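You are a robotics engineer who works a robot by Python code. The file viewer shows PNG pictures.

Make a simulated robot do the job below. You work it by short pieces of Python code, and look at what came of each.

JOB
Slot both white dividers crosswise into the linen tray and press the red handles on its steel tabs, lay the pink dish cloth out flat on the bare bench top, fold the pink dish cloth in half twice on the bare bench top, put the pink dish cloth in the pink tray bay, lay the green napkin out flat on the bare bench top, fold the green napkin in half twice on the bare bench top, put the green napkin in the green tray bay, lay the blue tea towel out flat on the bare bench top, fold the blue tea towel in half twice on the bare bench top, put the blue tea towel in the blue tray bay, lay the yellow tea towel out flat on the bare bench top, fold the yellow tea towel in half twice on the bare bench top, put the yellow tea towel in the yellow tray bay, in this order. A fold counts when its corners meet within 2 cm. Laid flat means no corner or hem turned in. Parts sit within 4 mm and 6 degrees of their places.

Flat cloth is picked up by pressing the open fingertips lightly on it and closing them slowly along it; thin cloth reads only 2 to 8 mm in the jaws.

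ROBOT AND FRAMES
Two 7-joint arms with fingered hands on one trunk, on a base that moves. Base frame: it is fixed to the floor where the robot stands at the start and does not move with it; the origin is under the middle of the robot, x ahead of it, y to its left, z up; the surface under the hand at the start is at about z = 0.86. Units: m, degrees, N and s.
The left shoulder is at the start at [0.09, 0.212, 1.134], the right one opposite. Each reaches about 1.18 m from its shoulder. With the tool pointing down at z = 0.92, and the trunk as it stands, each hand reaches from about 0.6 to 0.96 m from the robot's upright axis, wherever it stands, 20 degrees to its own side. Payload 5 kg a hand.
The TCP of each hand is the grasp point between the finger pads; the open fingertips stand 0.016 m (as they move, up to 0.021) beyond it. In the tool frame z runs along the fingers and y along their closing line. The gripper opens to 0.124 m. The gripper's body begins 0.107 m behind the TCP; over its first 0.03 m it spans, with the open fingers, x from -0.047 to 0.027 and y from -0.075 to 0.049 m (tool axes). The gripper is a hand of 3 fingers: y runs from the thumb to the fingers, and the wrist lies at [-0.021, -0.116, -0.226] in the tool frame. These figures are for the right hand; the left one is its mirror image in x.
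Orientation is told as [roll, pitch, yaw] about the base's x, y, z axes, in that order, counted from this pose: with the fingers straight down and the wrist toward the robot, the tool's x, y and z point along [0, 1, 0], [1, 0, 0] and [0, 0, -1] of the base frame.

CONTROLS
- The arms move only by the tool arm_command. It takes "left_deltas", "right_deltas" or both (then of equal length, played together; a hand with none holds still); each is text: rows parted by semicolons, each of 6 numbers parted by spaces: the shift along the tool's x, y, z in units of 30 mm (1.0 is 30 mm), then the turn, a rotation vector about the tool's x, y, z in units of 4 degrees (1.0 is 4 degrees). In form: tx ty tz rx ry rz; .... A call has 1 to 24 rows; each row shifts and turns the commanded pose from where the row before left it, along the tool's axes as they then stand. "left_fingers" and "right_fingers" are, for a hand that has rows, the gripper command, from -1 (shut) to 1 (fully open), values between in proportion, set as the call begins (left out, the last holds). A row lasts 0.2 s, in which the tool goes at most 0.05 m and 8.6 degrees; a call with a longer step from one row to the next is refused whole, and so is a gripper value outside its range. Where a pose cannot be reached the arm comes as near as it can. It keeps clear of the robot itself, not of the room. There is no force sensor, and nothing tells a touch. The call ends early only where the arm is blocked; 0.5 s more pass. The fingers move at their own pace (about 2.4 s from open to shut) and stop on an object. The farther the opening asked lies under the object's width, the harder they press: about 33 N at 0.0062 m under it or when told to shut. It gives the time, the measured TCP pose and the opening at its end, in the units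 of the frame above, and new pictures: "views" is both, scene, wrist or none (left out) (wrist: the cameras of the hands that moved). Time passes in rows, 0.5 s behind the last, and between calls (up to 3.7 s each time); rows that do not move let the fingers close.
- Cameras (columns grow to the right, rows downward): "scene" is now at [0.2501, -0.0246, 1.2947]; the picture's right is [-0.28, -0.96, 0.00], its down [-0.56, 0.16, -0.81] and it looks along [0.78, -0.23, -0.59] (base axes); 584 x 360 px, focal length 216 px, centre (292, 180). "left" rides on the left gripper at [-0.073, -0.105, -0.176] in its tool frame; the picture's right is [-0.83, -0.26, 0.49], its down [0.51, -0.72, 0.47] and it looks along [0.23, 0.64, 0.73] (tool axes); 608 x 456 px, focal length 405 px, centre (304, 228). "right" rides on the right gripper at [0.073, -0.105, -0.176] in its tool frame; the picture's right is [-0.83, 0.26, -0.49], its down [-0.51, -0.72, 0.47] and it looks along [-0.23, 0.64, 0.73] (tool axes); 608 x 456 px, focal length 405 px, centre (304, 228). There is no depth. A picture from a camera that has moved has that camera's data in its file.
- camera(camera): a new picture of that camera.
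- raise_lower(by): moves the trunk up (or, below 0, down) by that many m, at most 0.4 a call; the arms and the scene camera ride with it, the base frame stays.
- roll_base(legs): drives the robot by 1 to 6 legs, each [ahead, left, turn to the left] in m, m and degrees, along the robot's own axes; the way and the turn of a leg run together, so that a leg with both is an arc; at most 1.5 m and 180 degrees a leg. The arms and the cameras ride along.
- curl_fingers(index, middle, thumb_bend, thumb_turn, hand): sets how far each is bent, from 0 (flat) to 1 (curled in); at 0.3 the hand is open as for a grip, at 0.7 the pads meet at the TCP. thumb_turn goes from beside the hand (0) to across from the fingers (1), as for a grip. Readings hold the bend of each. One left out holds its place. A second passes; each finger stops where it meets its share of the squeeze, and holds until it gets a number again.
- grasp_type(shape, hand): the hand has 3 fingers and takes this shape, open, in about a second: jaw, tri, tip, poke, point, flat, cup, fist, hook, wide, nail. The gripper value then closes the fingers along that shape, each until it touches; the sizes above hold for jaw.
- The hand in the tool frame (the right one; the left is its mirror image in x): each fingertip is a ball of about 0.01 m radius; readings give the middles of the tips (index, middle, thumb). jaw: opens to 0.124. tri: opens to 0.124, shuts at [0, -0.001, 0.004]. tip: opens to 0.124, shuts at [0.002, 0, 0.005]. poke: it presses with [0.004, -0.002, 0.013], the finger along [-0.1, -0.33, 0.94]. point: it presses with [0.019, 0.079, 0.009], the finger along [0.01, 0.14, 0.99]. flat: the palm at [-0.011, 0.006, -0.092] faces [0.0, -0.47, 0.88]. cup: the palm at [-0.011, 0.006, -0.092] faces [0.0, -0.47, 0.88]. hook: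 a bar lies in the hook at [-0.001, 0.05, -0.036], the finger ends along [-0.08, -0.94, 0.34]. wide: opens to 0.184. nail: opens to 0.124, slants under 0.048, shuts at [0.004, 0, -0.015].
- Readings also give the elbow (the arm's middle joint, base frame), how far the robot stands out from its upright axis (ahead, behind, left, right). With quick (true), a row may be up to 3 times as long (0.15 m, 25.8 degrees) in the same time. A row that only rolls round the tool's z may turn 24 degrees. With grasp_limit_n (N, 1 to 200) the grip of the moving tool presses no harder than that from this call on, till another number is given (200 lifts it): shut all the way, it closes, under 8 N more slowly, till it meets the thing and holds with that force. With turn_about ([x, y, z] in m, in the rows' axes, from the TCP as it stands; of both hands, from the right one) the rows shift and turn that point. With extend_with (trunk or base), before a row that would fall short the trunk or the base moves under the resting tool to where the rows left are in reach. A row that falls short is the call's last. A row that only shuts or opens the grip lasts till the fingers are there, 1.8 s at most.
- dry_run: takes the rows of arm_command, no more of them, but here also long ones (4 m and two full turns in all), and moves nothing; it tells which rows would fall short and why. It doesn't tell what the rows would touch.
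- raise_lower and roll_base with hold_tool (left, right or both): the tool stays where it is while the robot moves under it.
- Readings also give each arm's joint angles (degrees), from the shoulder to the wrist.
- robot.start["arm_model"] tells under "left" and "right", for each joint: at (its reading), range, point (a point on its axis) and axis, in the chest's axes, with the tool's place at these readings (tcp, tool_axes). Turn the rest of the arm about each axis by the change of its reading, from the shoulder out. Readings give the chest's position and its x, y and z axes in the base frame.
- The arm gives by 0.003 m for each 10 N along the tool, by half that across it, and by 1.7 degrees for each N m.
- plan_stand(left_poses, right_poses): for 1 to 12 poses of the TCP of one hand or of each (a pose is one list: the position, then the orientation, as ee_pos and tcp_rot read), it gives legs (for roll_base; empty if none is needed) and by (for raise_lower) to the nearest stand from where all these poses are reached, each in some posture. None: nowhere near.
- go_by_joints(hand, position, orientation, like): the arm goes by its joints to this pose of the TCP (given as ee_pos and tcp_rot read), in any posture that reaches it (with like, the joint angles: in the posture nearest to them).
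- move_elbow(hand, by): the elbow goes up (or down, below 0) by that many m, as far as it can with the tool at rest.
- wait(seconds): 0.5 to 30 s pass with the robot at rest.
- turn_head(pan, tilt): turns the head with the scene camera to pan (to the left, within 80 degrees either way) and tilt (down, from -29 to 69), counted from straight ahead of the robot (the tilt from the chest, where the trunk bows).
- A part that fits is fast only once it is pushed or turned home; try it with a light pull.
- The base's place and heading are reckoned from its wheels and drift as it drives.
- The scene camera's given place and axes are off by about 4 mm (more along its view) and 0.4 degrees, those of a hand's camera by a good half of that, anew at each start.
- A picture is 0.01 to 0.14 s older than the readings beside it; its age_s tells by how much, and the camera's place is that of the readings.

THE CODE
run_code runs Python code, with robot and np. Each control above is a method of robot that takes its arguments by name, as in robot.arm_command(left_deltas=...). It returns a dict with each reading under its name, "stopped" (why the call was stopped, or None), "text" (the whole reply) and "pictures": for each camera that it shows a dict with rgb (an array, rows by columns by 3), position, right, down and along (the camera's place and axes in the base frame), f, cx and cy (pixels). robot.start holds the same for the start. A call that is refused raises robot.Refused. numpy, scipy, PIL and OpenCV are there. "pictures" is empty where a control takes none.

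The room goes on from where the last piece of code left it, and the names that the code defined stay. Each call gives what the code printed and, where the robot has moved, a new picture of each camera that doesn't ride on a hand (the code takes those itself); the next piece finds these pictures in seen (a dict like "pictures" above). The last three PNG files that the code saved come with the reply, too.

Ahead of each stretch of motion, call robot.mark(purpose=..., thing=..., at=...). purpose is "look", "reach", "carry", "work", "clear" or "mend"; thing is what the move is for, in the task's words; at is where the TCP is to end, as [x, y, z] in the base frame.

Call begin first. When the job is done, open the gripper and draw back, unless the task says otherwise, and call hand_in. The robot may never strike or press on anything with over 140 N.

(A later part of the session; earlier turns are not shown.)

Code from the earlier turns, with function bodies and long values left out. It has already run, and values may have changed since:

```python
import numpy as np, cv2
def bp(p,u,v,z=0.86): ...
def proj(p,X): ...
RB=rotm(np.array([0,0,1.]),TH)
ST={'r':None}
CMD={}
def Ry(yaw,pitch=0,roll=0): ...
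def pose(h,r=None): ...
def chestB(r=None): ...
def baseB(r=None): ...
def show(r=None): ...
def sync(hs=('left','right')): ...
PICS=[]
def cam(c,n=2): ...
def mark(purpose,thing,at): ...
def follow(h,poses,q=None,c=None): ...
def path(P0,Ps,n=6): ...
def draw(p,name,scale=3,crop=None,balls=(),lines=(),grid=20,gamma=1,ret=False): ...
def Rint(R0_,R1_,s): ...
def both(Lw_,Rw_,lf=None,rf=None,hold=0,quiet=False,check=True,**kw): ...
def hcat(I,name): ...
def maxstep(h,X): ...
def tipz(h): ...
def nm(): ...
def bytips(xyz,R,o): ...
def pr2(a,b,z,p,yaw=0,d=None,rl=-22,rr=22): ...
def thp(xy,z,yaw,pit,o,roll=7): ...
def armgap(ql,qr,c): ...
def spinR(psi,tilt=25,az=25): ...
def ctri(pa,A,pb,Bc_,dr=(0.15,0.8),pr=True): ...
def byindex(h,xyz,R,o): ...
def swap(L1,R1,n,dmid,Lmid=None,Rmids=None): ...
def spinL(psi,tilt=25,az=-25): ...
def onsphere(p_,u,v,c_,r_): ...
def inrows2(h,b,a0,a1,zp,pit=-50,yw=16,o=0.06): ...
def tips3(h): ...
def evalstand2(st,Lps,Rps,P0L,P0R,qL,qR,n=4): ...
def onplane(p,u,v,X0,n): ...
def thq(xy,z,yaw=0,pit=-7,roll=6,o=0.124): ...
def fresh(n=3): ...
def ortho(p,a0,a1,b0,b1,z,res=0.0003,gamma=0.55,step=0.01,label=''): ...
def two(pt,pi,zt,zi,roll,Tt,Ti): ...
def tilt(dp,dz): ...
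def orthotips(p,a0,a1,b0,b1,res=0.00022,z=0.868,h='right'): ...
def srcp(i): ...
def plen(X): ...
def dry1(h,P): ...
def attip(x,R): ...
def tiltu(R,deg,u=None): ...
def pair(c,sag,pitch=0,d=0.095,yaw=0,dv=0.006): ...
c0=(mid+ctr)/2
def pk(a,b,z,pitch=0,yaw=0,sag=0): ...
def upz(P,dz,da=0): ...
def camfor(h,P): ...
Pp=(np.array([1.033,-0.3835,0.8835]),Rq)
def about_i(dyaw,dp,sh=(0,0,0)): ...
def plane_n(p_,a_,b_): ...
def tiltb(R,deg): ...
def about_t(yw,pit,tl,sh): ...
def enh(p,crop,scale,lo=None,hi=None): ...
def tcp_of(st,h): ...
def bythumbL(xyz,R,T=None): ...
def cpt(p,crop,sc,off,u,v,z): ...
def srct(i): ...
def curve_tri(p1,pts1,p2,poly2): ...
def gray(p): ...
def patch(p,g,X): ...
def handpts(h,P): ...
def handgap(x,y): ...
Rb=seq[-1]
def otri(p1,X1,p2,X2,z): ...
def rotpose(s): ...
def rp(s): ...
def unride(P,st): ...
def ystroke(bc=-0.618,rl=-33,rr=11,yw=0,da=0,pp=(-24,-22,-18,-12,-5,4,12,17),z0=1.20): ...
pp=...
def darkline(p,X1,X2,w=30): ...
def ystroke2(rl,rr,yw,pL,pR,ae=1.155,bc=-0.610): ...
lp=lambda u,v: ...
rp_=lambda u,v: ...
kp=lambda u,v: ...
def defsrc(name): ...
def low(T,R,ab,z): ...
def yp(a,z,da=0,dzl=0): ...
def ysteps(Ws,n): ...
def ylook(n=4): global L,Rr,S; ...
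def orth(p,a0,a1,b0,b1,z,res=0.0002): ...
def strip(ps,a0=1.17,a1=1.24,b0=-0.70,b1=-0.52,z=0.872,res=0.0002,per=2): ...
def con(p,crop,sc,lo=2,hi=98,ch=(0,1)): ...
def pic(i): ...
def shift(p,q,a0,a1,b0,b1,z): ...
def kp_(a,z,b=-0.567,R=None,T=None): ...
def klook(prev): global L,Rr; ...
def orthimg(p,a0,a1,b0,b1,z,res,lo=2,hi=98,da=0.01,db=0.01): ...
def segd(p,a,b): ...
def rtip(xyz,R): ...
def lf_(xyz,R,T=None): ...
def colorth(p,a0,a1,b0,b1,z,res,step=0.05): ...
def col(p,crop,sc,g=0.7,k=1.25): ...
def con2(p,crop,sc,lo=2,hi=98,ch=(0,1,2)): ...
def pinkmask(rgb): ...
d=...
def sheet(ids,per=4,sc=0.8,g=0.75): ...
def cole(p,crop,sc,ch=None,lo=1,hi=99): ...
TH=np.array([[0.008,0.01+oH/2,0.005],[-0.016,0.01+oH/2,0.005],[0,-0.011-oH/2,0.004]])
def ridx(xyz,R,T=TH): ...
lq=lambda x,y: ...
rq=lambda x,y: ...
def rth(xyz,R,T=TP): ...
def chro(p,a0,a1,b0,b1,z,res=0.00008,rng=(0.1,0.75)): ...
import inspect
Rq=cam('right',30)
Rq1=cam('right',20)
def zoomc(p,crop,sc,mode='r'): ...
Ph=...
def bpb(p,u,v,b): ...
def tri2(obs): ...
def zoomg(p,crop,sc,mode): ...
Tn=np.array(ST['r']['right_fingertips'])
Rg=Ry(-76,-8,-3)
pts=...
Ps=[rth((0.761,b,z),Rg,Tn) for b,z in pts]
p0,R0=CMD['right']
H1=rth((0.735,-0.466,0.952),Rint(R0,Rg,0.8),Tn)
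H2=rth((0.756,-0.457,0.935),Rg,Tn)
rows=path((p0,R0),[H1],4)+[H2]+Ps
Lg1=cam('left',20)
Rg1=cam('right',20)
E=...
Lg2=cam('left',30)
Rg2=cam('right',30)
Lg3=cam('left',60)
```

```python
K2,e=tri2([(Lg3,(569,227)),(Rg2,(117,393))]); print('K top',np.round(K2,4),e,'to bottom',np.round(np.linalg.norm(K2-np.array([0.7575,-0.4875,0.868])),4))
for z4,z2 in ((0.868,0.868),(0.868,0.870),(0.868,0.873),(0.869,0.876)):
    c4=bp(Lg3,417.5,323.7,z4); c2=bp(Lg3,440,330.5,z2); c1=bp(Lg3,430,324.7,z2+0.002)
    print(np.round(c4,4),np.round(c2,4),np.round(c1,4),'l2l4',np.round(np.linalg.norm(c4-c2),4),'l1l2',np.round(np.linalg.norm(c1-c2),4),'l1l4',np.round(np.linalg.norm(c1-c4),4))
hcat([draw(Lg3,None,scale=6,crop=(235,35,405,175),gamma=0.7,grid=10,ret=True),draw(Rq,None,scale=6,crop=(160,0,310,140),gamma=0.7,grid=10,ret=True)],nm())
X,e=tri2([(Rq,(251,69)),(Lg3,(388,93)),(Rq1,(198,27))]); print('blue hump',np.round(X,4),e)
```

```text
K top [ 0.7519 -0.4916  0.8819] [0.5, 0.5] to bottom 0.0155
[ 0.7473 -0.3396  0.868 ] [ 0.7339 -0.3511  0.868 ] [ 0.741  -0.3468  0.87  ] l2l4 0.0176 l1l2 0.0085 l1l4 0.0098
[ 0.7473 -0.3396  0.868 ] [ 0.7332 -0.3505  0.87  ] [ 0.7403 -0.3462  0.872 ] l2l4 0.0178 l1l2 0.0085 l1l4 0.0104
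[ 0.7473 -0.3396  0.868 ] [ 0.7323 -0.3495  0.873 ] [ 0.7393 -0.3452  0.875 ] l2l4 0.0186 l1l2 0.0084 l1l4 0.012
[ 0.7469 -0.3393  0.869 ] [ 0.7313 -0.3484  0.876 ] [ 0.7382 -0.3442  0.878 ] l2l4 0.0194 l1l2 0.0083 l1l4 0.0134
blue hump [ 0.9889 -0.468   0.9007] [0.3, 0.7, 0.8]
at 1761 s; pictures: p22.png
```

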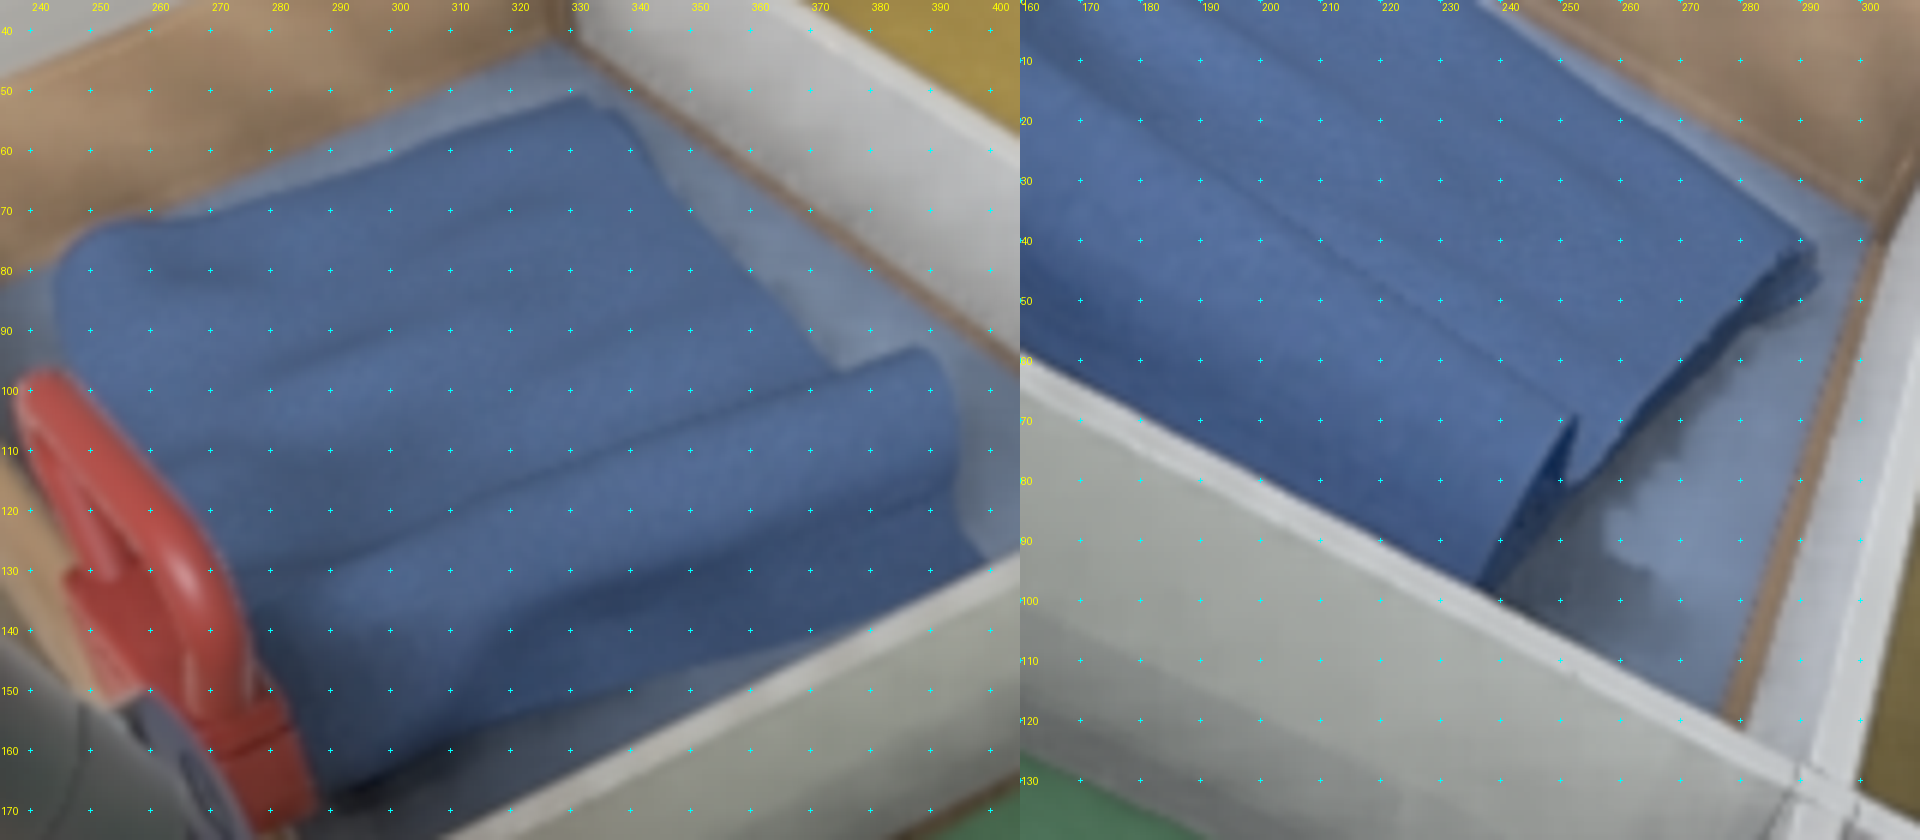

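```python
print(defsrc('srct'))
hits=[]
for i in range(300,830):
    try: s=srct(i)
    except Exception as e: s=None
    if s and "blue tea towel" in s: hits.append(i)
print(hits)
for i in hits[-7:]:
    print('-----',i); print(srct(i)[:1500])
```

```text
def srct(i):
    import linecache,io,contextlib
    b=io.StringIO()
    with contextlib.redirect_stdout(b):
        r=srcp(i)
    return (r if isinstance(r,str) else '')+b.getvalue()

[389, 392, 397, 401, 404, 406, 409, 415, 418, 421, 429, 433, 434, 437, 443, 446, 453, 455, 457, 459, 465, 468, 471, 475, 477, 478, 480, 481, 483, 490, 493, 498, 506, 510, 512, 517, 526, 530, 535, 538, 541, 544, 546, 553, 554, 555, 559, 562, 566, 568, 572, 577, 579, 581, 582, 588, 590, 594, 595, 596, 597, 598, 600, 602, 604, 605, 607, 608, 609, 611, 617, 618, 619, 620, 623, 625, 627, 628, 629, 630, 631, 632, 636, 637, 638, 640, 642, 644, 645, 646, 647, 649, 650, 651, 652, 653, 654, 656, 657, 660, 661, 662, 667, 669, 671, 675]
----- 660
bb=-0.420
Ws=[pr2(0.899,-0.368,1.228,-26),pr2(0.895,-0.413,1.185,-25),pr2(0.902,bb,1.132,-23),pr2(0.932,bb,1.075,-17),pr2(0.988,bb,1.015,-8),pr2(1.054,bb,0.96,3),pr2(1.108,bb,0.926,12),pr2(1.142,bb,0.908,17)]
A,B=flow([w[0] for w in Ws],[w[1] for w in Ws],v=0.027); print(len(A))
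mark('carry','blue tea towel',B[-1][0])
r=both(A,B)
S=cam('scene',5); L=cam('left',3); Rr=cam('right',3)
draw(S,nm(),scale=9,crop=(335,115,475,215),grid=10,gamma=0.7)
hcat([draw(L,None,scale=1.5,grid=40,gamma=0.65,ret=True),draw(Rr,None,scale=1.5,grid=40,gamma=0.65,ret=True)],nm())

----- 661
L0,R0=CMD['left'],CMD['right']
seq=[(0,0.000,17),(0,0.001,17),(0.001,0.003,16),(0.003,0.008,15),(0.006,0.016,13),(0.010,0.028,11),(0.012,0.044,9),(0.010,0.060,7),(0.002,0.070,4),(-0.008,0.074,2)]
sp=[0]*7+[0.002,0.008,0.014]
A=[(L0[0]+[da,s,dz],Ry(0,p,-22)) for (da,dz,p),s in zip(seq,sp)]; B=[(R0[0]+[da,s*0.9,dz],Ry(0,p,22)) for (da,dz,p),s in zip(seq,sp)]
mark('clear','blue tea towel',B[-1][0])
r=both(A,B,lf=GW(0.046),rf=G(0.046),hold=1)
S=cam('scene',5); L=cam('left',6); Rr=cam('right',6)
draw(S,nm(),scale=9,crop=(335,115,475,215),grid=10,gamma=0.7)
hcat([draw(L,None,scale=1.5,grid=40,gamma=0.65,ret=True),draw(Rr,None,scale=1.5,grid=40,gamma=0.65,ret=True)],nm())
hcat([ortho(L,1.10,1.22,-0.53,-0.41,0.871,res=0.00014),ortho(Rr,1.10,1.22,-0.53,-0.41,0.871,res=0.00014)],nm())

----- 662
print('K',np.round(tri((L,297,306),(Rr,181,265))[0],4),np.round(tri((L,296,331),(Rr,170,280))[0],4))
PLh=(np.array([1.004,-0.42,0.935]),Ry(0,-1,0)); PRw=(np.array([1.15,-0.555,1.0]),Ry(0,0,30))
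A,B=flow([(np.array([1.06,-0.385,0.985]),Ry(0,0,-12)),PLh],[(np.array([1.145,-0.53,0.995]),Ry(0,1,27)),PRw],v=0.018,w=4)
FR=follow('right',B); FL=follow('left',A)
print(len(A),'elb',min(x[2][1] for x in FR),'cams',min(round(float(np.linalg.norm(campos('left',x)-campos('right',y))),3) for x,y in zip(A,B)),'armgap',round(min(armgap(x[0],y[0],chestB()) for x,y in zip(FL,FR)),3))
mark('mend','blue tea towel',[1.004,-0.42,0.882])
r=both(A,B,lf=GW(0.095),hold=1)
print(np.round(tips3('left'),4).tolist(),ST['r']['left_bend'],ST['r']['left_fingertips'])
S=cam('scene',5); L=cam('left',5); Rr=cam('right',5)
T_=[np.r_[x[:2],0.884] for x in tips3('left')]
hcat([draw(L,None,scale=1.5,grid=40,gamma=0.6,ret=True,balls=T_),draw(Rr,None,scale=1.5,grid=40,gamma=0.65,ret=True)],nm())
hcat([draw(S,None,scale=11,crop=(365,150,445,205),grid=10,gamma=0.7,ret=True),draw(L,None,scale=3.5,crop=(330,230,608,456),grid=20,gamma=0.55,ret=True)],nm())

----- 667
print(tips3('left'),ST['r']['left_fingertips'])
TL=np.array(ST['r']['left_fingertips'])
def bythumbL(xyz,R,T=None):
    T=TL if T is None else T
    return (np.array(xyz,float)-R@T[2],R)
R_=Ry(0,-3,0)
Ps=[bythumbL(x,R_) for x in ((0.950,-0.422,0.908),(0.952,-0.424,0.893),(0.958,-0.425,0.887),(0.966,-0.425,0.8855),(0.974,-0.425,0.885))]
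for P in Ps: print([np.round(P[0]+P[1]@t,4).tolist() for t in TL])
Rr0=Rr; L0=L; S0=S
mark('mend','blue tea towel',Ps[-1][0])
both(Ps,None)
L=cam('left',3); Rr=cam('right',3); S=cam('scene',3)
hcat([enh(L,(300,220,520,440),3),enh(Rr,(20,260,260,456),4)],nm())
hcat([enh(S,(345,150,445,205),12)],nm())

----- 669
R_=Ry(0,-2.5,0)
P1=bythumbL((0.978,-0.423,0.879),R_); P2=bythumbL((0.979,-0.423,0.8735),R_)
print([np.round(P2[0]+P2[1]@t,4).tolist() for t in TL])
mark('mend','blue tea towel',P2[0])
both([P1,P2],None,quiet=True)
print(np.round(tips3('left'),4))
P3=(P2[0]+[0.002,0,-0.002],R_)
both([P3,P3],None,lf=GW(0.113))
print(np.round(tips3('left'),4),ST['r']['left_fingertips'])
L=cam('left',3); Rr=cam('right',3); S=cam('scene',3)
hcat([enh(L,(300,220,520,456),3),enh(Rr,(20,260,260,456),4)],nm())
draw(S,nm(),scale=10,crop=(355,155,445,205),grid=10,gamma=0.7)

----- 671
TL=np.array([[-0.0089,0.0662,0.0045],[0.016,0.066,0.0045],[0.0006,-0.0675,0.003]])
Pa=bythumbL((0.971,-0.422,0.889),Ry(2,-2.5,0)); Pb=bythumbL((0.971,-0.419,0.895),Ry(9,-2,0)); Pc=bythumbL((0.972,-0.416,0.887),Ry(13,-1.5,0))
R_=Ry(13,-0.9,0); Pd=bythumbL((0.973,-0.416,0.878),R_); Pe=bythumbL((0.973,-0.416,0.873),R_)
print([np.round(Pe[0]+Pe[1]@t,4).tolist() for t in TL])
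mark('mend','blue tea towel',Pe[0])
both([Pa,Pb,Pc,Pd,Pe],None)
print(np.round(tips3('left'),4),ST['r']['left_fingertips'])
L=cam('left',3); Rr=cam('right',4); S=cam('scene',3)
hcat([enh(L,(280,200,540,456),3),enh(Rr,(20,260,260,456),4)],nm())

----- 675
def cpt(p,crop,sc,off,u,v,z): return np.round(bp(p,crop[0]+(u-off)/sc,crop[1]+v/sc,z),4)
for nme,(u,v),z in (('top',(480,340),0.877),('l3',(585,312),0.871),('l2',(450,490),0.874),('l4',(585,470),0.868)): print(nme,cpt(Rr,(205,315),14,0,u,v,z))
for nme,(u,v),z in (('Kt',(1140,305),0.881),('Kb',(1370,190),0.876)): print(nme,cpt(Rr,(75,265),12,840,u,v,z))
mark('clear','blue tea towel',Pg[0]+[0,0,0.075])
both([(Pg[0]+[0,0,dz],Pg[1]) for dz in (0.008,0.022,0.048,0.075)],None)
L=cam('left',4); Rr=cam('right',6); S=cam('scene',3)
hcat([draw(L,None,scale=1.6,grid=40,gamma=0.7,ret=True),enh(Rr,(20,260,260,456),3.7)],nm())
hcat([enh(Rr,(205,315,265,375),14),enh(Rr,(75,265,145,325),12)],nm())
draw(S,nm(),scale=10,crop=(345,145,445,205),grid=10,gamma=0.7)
at 1761 s; pictures: none, as the robot has not moved
```

```python
for i in range(672,682):
    s=srct(i); print('-----',i); print(s[:700])
H=np.array([0.99,-0.465,0.89]); c=[]
for i in range(len(PICS)-420,len(PICS)):
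    p=PICS[i]
    if p['f']>300:
        dep=(H-p['position'])@p['along']
        if 0.05<dep<0.5:
            u,v=np.array(proj(p,H)).ravel()[:2]
            if 10<u<598 and 10<v<446: c.append(i); print(i,np.round(p['position'],3),round(u),round(v),end=' | ')
```

```text
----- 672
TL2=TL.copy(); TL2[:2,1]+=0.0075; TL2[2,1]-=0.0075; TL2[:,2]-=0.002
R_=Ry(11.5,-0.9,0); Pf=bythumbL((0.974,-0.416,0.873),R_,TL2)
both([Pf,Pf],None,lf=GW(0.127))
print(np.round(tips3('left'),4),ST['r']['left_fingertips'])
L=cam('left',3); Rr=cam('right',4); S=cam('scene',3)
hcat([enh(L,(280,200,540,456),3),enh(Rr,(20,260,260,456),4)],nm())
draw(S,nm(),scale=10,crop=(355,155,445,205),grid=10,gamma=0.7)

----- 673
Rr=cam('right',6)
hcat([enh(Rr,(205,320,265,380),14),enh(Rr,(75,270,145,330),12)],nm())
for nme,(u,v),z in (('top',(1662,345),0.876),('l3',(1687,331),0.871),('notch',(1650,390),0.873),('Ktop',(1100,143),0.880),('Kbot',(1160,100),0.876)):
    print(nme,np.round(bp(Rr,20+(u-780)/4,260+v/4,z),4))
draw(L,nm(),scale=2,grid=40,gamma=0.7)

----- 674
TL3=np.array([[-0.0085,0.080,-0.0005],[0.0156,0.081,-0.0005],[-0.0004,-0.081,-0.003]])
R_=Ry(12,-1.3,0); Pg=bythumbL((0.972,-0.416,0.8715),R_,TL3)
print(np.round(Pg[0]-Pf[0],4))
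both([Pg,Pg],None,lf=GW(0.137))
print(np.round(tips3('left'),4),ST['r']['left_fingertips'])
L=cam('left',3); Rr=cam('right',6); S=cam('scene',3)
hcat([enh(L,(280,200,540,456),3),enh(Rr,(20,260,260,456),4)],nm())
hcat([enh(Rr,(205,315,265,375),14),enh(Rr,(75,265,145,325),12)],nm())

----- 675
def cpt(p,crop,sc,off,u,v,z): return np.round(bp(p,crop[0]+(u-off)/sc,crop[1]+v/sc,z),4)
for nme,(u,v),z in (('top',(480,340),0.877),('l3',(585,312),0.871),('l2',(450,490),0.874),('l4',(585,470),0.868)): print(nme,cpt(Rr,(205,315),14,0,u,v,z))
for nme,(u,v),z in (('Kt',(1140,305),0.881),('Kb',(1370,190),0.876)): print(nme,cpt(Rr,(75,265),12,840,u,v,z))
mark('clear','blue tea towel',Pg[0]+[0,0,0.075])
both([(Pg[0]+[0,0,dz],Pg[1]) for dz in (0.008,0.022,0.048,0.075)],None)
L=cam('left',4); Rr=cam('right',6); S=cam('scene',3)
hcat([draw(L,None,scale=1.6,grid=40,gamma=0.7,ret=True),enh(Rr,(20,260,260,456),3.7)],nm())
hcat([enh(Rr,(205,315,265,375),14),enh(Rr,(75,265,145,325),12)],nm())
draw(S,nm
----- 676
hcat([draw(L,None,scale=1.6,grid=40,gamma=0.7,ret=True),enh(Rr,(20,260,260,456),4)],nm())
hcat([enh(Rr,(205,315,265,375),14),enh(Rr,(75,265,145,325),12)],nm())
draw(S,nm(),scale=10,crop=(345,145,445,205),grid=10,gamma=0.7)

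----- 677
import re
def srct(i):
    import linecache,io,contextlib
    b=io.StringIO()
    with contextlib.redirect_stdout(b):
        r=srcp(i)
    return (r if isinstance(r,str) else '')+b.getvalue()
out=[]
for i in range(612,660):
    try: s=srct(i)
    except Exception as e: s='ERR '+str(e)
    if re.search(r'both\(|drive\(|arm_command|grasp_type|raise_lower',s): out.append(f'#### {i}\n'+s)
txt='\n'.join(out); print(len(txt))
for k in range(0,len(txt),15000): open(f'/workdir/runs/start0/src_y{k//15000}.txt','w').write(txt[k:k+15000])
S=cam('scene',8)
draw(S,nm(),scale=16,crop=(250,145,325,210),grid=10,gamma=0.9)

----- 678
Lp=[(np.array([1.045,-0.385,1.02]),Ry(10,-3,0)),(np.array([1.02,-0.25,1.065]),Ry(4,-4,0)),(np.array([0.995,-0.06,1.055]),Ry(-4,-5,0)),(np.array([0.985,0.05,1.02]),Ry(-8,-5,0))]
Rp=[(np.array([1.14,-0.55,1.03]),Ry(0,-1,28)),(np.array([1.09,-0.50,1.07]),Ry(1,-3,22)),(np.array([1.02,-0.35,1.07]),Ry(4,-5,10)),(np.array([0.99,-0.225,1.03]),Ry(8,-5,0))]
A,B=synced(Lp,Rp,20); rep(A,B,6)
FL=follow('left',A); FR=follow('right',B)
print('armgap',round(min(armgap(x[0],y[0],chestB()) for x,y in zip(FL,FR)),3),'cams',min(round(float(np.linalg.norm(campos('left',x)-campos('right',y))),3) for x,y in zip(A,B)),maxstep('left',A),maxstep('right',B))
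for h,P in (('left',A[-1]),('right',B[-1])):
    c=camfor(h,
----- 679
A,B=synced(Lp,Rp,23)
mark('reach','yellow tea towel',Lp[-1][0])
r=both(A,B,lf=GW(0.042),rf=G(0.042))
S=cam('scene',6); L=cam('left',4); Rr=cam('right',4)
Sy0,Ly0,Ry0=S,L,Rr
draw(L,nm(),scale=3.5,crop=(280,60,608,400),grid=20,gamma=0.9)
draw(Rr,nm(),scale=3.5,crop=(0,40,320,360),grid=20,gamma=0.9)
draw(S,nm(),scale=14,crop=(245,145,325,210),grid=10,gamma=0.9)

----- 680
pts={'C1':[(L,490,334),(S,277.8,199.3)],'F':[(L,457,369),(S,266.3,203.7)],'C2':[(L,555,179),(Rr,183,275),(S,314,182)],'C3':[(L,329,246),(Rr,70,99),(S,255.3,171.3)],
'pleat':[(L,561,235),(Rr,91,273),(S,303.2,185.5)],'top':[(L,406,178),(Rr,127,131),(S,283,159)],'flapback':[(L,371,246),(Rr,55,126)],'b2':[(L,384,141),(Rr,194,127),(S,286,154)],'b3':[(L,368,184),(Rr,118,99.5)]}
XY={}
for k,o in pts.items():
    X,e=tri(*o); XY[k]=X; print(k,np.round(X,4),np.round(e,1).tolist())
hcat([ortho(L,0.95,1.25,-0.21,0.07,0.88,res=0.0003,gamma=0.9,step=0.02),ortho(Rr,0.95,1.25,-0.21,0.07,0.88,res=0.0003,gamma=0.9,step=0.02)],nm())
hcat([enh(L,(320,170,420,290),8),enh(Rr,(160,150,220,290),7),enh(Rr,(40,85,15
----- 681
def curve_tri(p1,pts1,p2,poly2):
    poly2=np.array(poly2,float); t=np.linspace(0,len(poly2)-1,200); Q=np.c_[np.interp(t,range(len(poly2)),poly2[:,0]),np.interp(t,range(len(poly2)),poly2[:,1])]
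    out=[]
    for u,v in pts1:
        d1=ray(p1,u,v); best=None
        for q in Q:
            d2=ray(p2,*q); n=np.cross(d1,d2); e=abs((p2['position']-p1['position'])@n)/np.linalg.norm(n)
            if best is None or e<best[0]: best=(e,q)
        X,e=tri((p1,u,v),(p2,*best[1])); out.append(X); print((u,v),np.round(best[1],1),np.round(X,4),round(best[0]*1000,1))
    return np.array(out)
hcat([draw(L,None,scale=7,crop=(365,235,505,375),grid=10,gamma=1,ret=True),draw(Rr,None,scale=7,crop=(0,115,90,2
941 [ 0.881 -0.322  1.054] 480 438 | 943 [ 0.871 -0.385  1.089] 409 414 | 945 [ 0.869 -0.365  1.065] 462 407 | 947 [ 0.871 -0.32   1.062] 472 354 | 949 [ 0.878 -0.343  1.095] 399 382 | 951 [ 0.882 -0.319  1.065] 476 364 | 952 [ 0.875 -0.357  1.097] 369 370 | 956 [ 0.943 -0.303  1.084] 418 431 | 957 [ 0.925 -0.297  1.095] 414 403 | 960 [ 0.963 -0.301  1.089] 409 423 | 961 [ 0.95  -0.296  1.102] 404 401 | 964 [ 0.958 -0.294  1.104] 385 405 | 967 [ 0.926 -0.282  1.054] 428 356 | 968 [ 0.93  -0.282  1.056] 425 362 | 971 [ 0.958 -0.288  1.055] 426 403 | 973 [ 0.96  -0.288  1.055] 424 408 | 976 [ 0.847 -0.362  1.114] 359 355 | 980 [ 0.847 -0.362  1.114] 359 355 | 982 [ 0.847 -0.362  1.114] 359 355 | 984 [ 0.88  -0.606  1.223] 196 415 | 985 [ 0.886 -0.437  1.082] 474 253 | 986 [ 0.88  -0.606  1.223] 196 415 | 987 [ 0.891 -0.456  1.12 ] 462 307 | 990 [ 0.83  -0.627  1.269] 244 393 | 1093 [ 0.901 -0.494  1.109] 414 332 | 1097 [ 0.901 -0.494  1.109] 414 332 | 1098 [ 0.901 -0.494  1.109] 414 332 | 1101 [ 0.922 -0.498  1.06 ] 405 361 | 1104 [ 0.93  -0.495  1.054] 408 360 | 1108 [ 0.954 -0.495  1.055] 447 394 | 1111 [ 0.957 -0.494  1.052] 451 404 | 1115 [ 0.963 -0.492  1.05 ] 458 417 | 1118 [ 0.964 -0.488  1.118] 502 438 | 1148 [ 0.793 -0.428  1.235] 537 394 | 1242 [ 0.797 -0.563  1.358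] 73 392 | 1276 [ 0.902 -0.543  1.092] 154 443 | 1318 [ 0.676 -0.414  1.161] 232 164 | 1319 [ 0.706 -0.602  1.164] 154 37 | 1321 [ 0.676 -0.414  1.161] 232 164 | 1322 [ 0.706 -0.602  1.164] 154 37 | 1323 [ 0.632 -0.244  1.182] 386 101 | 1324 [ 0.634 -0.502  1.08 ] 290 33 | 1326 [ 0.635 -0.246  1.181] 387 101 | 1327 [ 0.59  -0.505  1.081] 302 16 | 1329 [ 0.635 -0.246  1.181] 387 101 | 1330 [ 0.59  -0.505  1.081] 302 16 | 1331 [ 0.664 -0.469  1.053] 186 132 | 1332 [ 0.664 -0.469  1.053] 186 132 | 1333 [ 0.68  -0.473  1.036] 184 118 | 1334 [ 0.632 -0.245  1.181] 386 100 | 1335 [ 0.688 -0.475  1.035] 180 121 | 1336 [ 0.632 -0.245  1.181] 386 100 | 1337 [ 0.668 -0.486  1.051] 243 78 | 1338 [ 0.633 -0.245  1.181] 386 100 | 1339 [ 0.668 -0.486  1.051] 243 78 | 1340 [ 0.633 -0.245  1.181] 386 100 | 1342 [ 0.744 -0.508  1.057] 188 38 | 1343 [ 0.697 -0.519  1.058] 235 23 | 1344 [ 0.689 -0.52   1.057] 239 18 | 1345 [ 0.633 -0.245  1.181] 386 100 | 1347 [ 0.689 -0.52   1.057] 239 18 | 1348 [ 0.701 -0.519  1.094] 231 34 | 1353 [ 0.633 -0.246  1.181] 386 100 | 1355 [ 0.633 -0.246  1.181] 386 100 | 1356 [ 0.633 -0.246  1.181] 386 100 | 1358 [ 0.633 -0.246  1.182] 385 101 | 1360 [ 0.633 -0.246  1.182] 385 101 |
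at 1761 s; pictures: none, as the robot has not moved
```

```python
hcat([draw(PICS[i],None,scale=1.6,gamma=0.65,grid=40,ret=True) for i in (1118,1148)],nm())
hcat([draw(PICS[i],None,scale=1.6,gamma=0.65,grid=40,ret=True) for i in (1242,1276)],nm())
hcat([draw(PICS[1322],None,scale=6,crop=(90,0,230,110),gamma=0.6,grid=20,ret=True),draw(PICS[1321],None,scale=5,crop=(100,70,310,210),gamma=0.6,grid=20,ret=True)],nm())
```

```text
at 1761 s; pictures: p23.png, p24.png, p25.png
```

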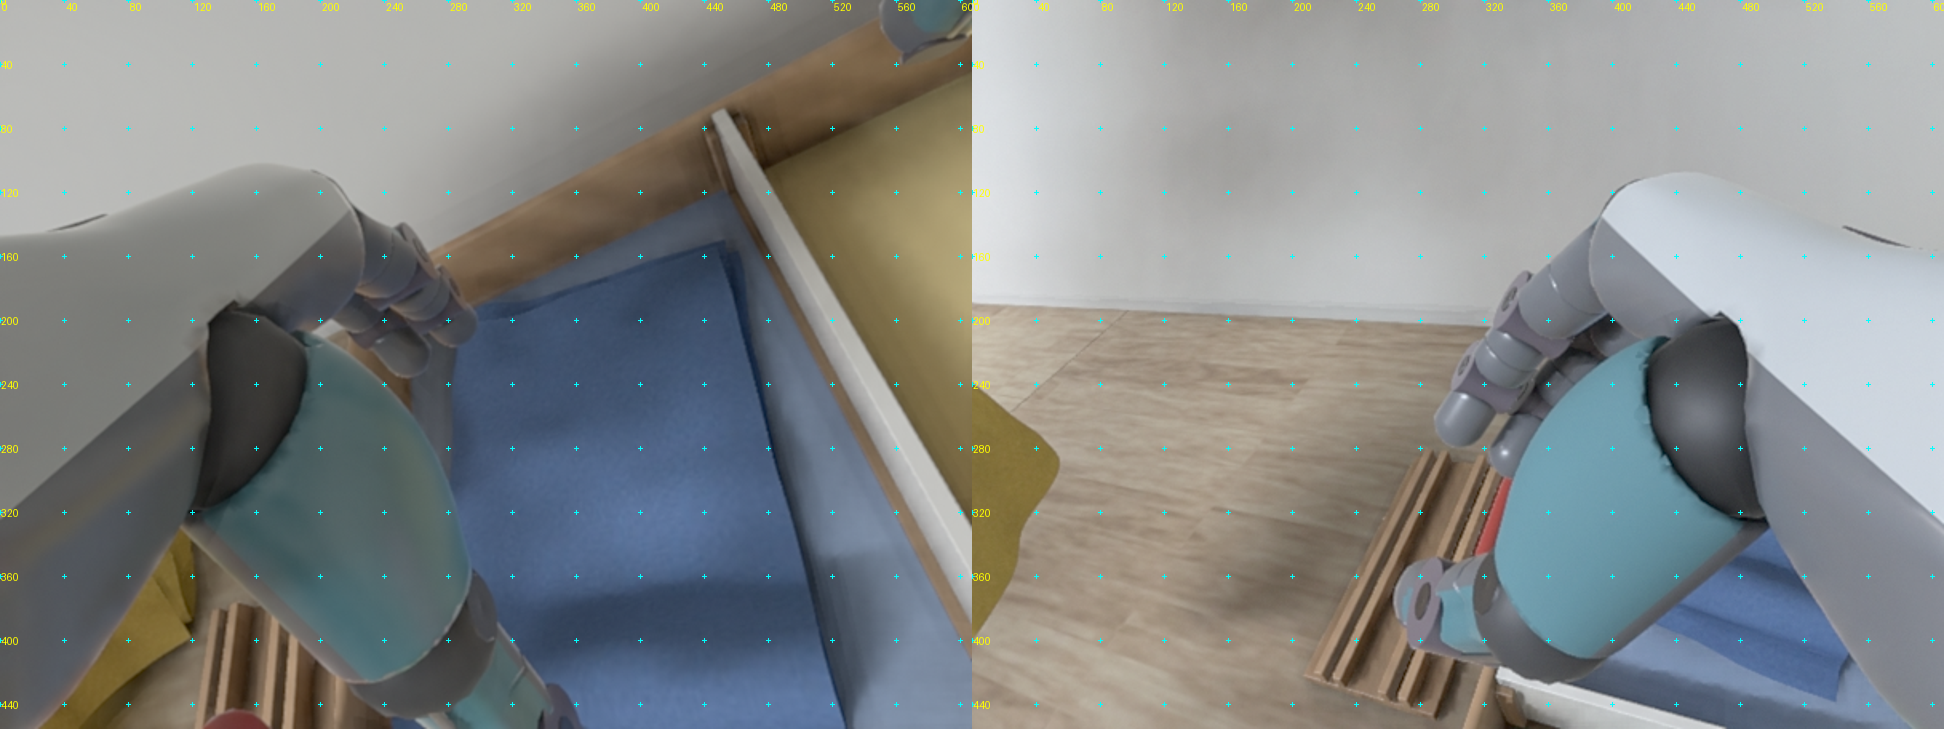

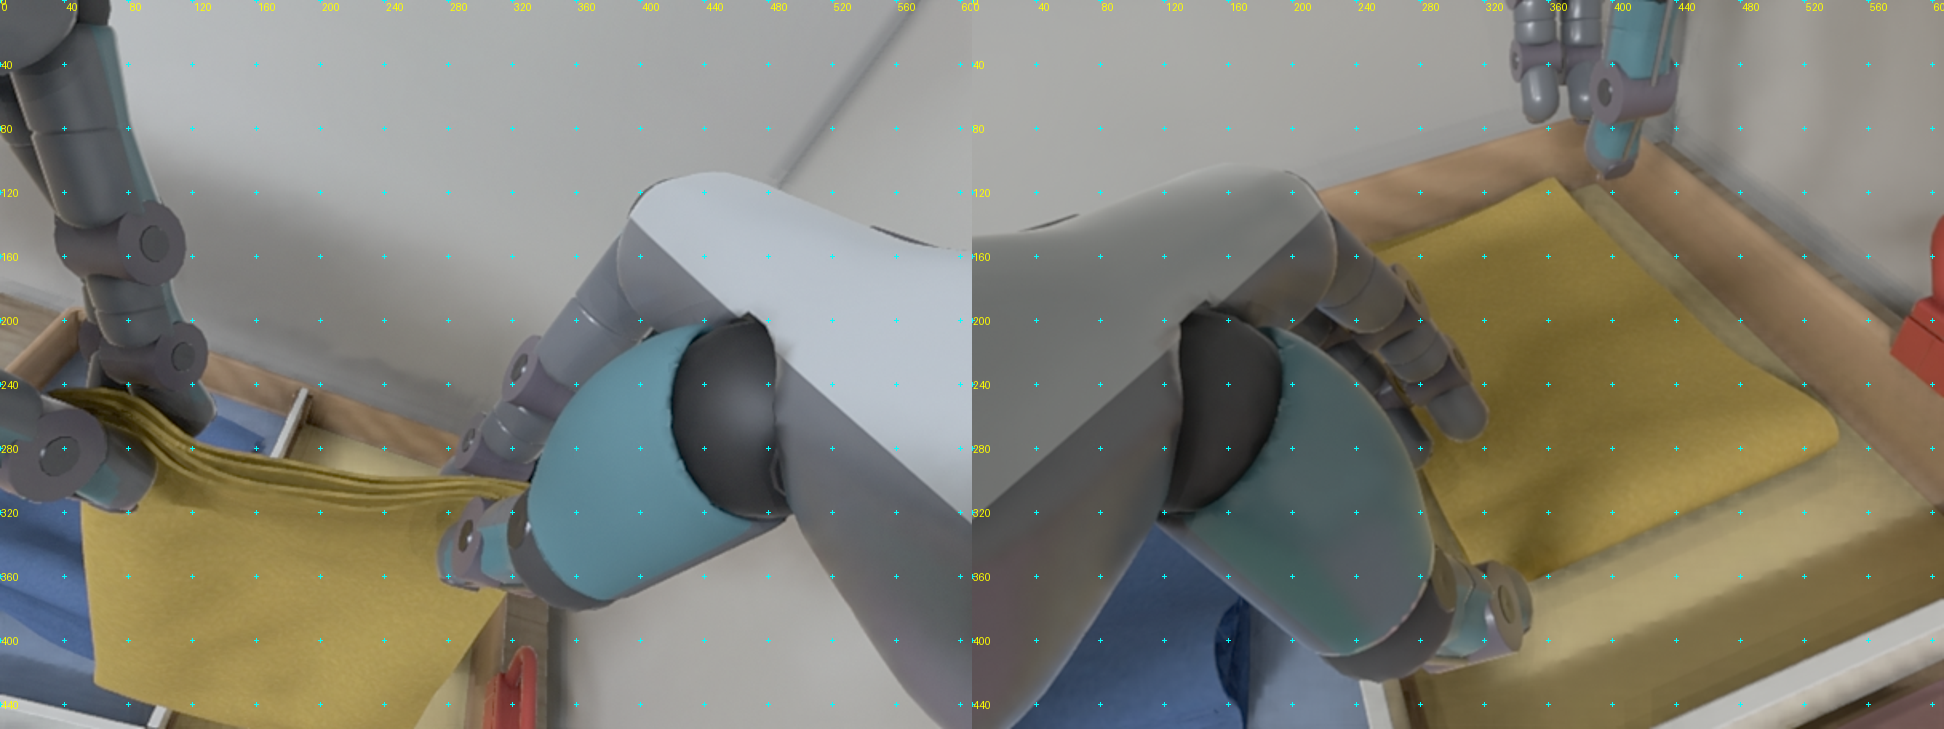

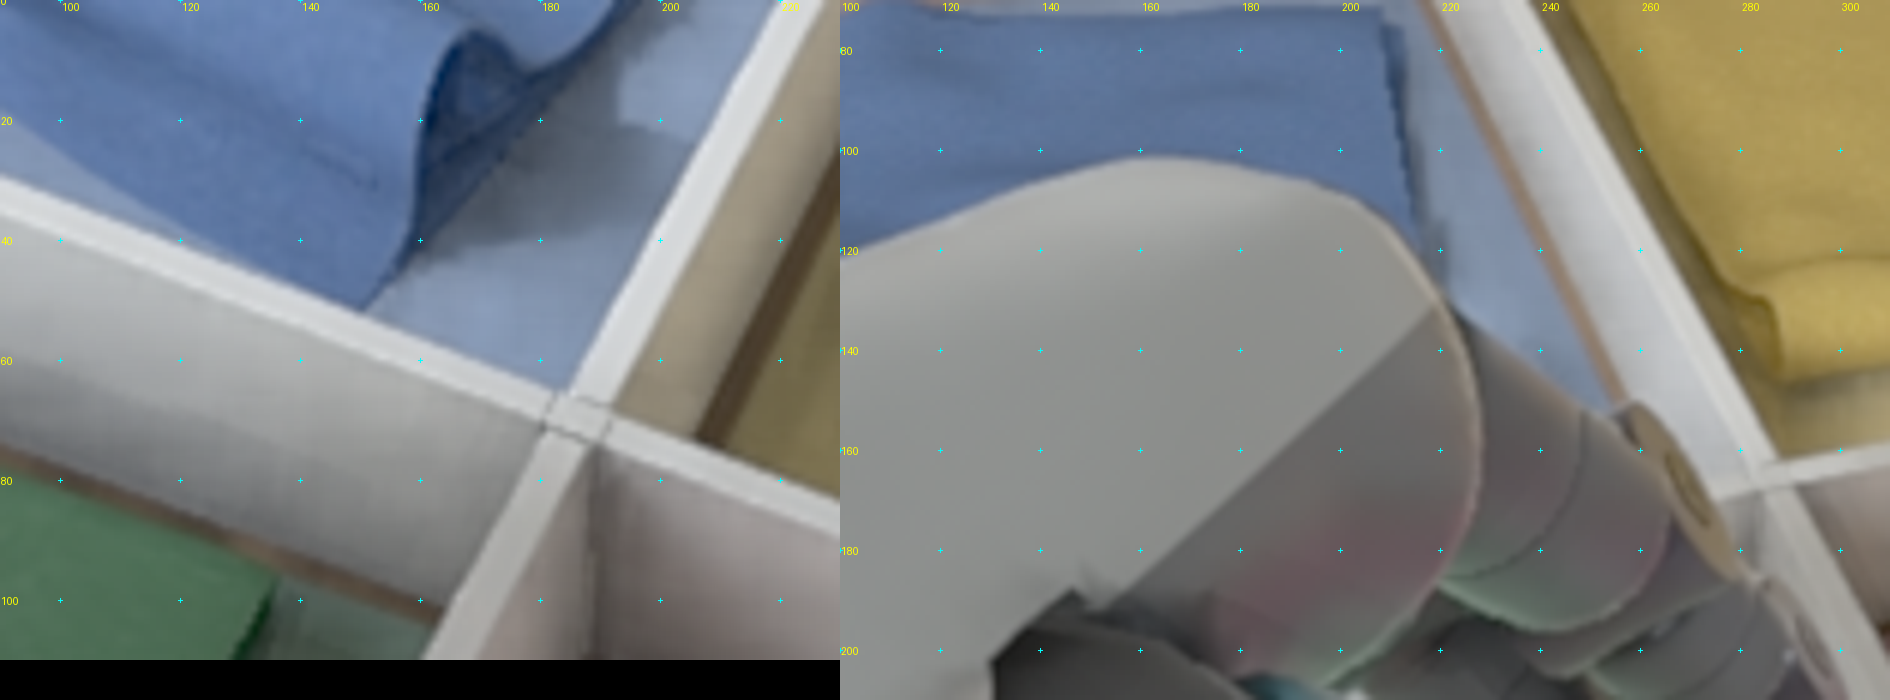

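```python
colorth(Lg3,0.90,1.23,-0.54,-0.29,0.870,0.0002,0.02).save(nm())
for uv in [(292,165.5),(330,153),(375,141),(399,129)]: print('fold',np.round(bp(Lg3,*uv,0.869),4))
print('fold R',np.round(bp(PICS[1322],150,52,0.869),4),np.round(bp(PICS[1322],158,44,0.869),4),np.round(bp(PICS[1322],178,12,0.873),4))
for uv in [(296,183),(380,138),(460,98)]: print('divider far top',np.round(bp(Lg3,*uv,0.91),4))
print(defsrc('drive'), chestB())
Ts=np.array([[0.0085,0.025,0.005],[-0.016,0.025,0.005],[0,-0.026,0.004]])
for pit in (4,0,-4):
  for a in (1.02,1.045):
    R=Ry(-5,pit,0); P=(np.array([a,-0.405,0.886]),R)
    q,e,el=follow('right',path(CMD['right'],[P],8))[-1]; print(pit,a,np.round(q),round(float(e),4),np.round(el,3))
```

```text
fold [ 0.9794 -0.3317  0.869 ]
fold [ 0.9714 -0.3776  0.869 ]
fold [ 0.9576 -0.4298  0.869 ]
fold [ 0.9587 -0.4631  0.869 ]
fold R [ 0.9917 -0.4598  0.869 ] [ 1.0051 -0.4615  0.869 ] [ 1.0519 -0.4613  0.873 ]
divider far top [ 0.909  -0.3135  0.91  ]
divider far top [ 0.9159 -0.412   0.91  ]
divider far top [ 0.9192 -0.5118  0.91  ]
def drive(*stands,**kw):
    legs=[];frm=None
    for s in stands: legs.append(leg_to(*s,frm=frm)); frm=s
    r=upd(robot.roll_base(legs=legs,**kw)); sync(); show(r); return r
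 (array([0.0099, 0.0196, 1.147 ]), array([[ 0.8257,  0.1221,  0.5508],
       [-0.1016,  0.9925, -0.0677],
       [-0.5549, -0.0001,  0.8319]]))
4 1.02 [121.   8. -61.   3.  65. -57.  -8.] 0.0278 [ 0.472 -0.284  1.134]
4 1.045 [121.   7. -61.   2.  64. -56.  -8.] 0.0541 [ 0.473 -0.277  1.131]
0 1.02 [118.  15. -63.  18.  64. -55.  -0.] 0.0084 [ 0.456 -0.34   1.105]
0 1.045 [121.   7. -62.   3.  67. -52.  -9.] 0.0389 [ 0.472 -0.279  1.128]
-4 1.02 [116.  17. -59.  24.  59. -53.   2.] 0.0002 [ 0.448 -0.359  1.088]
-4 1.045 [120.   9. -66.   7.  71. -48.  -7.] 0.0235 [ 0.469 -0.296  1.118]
at 1761 s; pictures: p26.png
```

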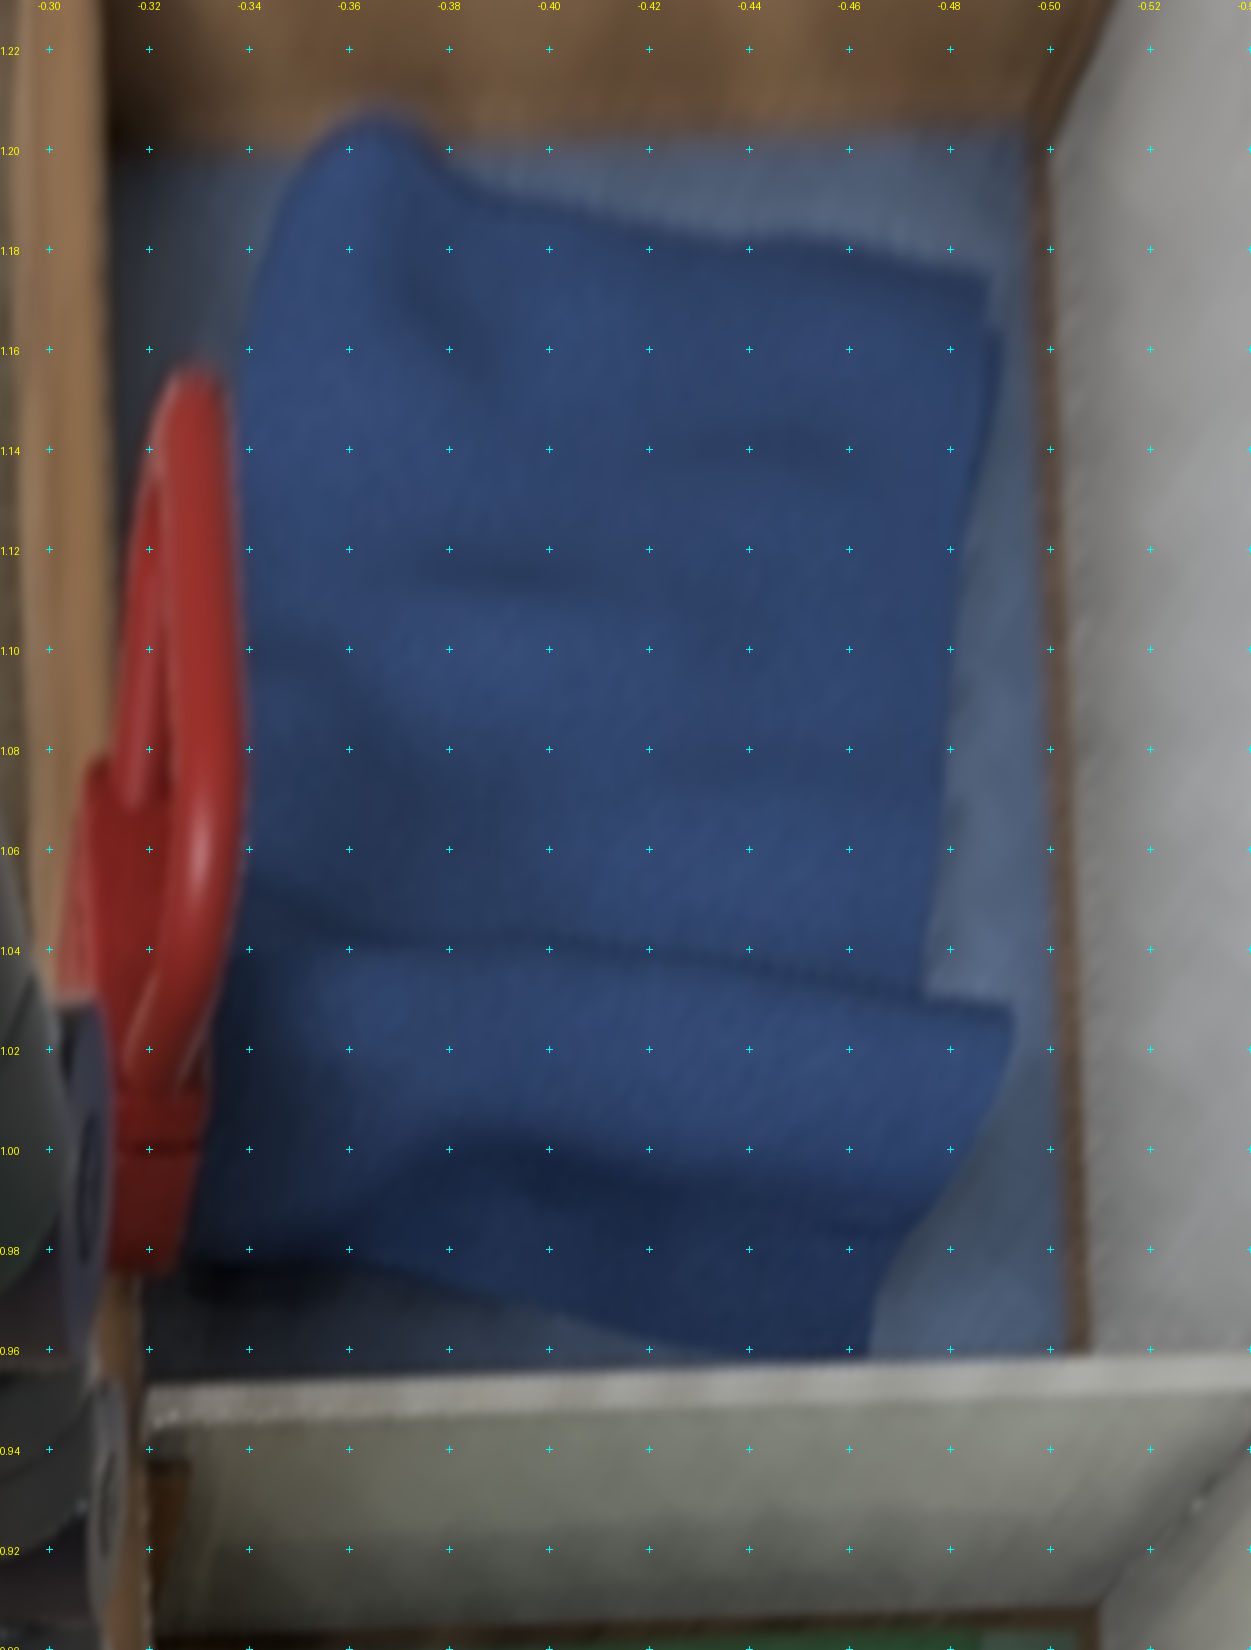

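```python
print(defsrc('leg_to')); show()
c0=chestB(); d=np.array([0.11*np.cos(np.radians(-6.9)),0.11*np.sin(np.radians(-6.9)),0]); c1=(c0[0]+d,c0[1])
def rfi(xyz,R,T): return (np.array(xyz,float)-R@(0.5*(T[0]+T[1])),R)
Rb=Ry(-7,5,0); Pp=rfi((1.077,-0.416,0.879),Rb,Ts); Ph=(Pp[0]+np.array([-0.005,0,0.05]),Rb)
print([np.round(Pp[0]+Pp[1]@t,4).tolist() for t in Ts],'cam',np.round(camfor('right',Pp)['position'],3))
Pst=(CMD['right'][0]+d,CMD['right'][1])
pp=path(Pst,[Ph,Pp],5)
for (q,e,el),P in zip(follow('right',pp,c=c1),pp): print(np.round(q),round(float(e),4),np.round(el,3),round(handgap(CMD['left'],P),3))
print([ (np.round(q),round(float(e),4),np.round(el,3)) for q,e,el in follow('left',[CMD['left']]*2,c=c1)][-1])
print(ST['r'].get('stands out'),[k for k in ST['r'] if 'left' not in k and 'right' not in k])
```

```text
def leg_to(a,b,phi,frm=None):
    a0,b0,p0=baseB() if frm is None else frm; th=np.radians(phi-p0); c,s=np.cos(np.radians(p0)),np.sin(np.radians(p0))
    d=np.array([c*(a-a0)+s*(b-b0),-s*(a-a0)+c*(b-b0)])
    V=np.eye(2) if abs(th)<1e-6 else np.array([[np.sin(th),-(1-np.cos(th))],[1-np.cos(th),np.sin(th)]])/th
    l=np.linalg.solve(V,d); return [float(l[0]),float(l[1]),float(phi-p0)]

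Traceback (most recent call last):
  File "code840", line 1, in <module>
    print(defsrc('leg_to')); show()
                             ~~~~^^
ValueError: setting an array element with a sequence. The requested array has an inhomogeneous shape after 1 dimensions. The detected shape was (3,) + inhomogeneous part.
at 1761 s; pictures: none, as the robot has not moved
```

```python
import traceback
try: show()
except Exception: traceback.print_exc()
for n in ['show','pose','sync','baseB','toB','chestB']:
    try: print(defsrc(n))
    except Exception as e: print(n,e)
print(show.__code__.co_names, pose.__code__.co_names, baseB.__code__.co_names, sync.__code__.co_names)
```

```text
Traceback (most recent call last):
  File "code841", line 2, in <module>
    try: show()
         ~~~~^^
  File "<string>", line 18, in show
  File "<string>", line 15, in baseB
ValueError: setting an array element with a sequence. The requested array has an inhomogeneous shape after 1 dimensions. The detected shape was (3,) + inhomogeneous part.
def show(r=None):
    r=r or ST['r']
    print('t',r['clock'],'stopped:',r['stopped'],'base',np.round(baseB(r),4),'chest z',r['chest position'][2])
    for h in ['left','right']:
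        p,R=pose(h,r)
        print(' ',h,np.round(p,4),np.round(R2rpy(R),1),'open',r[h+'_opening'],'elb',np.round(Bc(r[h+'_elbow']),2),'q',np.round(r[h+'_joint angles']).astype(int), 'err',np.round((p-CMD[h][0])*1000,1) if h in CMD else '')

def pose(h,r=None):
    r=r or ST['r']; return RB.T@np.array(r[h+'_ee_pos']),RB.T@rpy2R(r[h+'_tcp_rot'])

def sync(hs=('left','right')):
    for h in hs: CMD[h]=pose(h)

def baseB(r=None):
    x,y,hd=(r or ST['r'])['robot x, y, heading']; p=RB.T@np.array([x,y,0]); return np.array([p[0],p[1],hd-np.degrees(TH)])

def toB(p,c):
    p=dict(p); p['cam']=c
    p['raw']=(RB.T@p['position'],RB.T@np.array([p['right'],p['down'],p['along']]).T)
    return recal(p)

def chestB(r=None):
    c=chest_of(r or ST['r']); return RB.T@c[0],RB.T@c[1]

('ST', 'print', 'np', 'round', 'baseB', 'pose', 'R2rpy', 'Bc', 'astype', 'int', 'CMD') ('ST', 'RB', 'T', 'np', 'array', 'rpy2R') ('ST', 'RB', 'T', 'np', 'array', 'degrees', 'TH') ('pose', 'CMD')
at 1761 s; pictures: none, as the robot has not moved
```

```python
print('TH was',TH)
TH_old=TH; TH=float(np.arctan2(RB[1,0],RB[0,0])); print(np.degrees(TH)); show()
c0=chestB(); dd=np.array([0.11*np.cos(np.radians(-6.9)),0.11*np.sin(np.radians(-6.9)),0]); c1=(c0[0]+dd,c0[1])
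def rfi(xyz,R,T): return (np.array(xyz,float)-R@(0.5*(T[0]+T[1])),R)
Rb=Ry(-7,5,0); Pp=rfi((1.077,-0.416,0.879),Rb,Ts); Ph=(Pp[0]+np.array([-0.005,0,0.05]),Rb)
print([np.round(Pp[0]+Pp[1]@t,4).tolist() for t in Ts],'cam',np.round(camfor('right',Pp)['position'],3))
Pst=(CMD['right'][0]+dd,CMD['right'][1])
pp=path(Pst,[Ph,Pp],5)
for (q,e,el),P in zip(follow('right',pp,c=c1),pp): print(np.round(q),round(float(e),4),np.round(el,3),round(handgap(CMD['left'],P),3))
print([ (np.round(q),round(float(e),4),np.round(el,3)) for q,e,el in follow('left',[CMD['left']]*2,c=c1)][-1])
print({k:v for k,v in ST['r'].items() if 'stand' in k})
```

```text
TH was [[ 0.008  0.028  0.005]
 [-0.016  0.028  0.005]
 [ 0.    -0.029  0.004]]
-14.999999999999998
t 1761.1 stopped: None base [-0.0597  0.028  -6.9   ] chest z 1.147
  left [ 0.7357 -0.2554  0.9943] [-19.8   0.  -10. ] open 0.077 elb [0.53 0.29 1.16] q [126  18 -86  91  62 -67  82] err [ 0.7 -0.4 -0.7]
  right [ 0.7075 -0.5479  0.9683] [ -3.   -7.9 -76. ] open 0.1213 elb [ 0.27 -0.58  1.06] q [ 107   51  -60   91   32 -114   86] err [0.5 0.9 0.7]
[[1.0785, -0.4038, 0.879], [1.0755, -0.4282, 0.879], [1.0271, -0.4061, 0.8844]] cam [ 0.973 -0.326  1.071]
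[ 108.   48.  -61.   87.   34. -105.   76.] 0.0 [ 0.399 -0.58   1.059] 0.218
[109.  45. -61.  82.  38. -95.  65.] 0.0001 [ 0.421 -0.563  1.06 ] 0.213
[110.  41. -61.  75.  43. -87.  52.] 0.0001 [ 0.447 -0.539  1.063] 0.217
[112.  35. -60.  64.  49. -79.  36.] 0.0 [ 0.478 -0.505  1.068] 0.231
[114.  28. -59.  49.  57. -73.  16.] 0.0 [ 0.518 -0.453  1.082] 0.254
[114.  28. -59.  48.  57. -72.  16.] 0.0001 [ 0.518 -0.452  1.078] 0.253
[113.  28. -60.  48.  57. -71.  16.] 0.0001 [ 0.517 -0.451  1.073] 0.252
[113.  27. -60.  48.  57. -70.  16.] 0.0001 [ 0.517 -0.45   1.069] 0.252
[112.  27. -60.  47.  57. -70.  16.] 0.0001 [ 0.517 -0.449  1.065] 0.253
[111.  27. -60.  47.  57. -69.  16.] 0.0001 [ 0.517 -0.447  1.06 ] 0.253
(array([127.,  22., -86., 108.,  58., -73.,  95.]), 0.0, array([0.632, 0.303, 1.168]))
{'stands out': [0.921, 0.289, 0.404, 0.656]}
at 1761 s; pictures: none, as the robot has not moved
```

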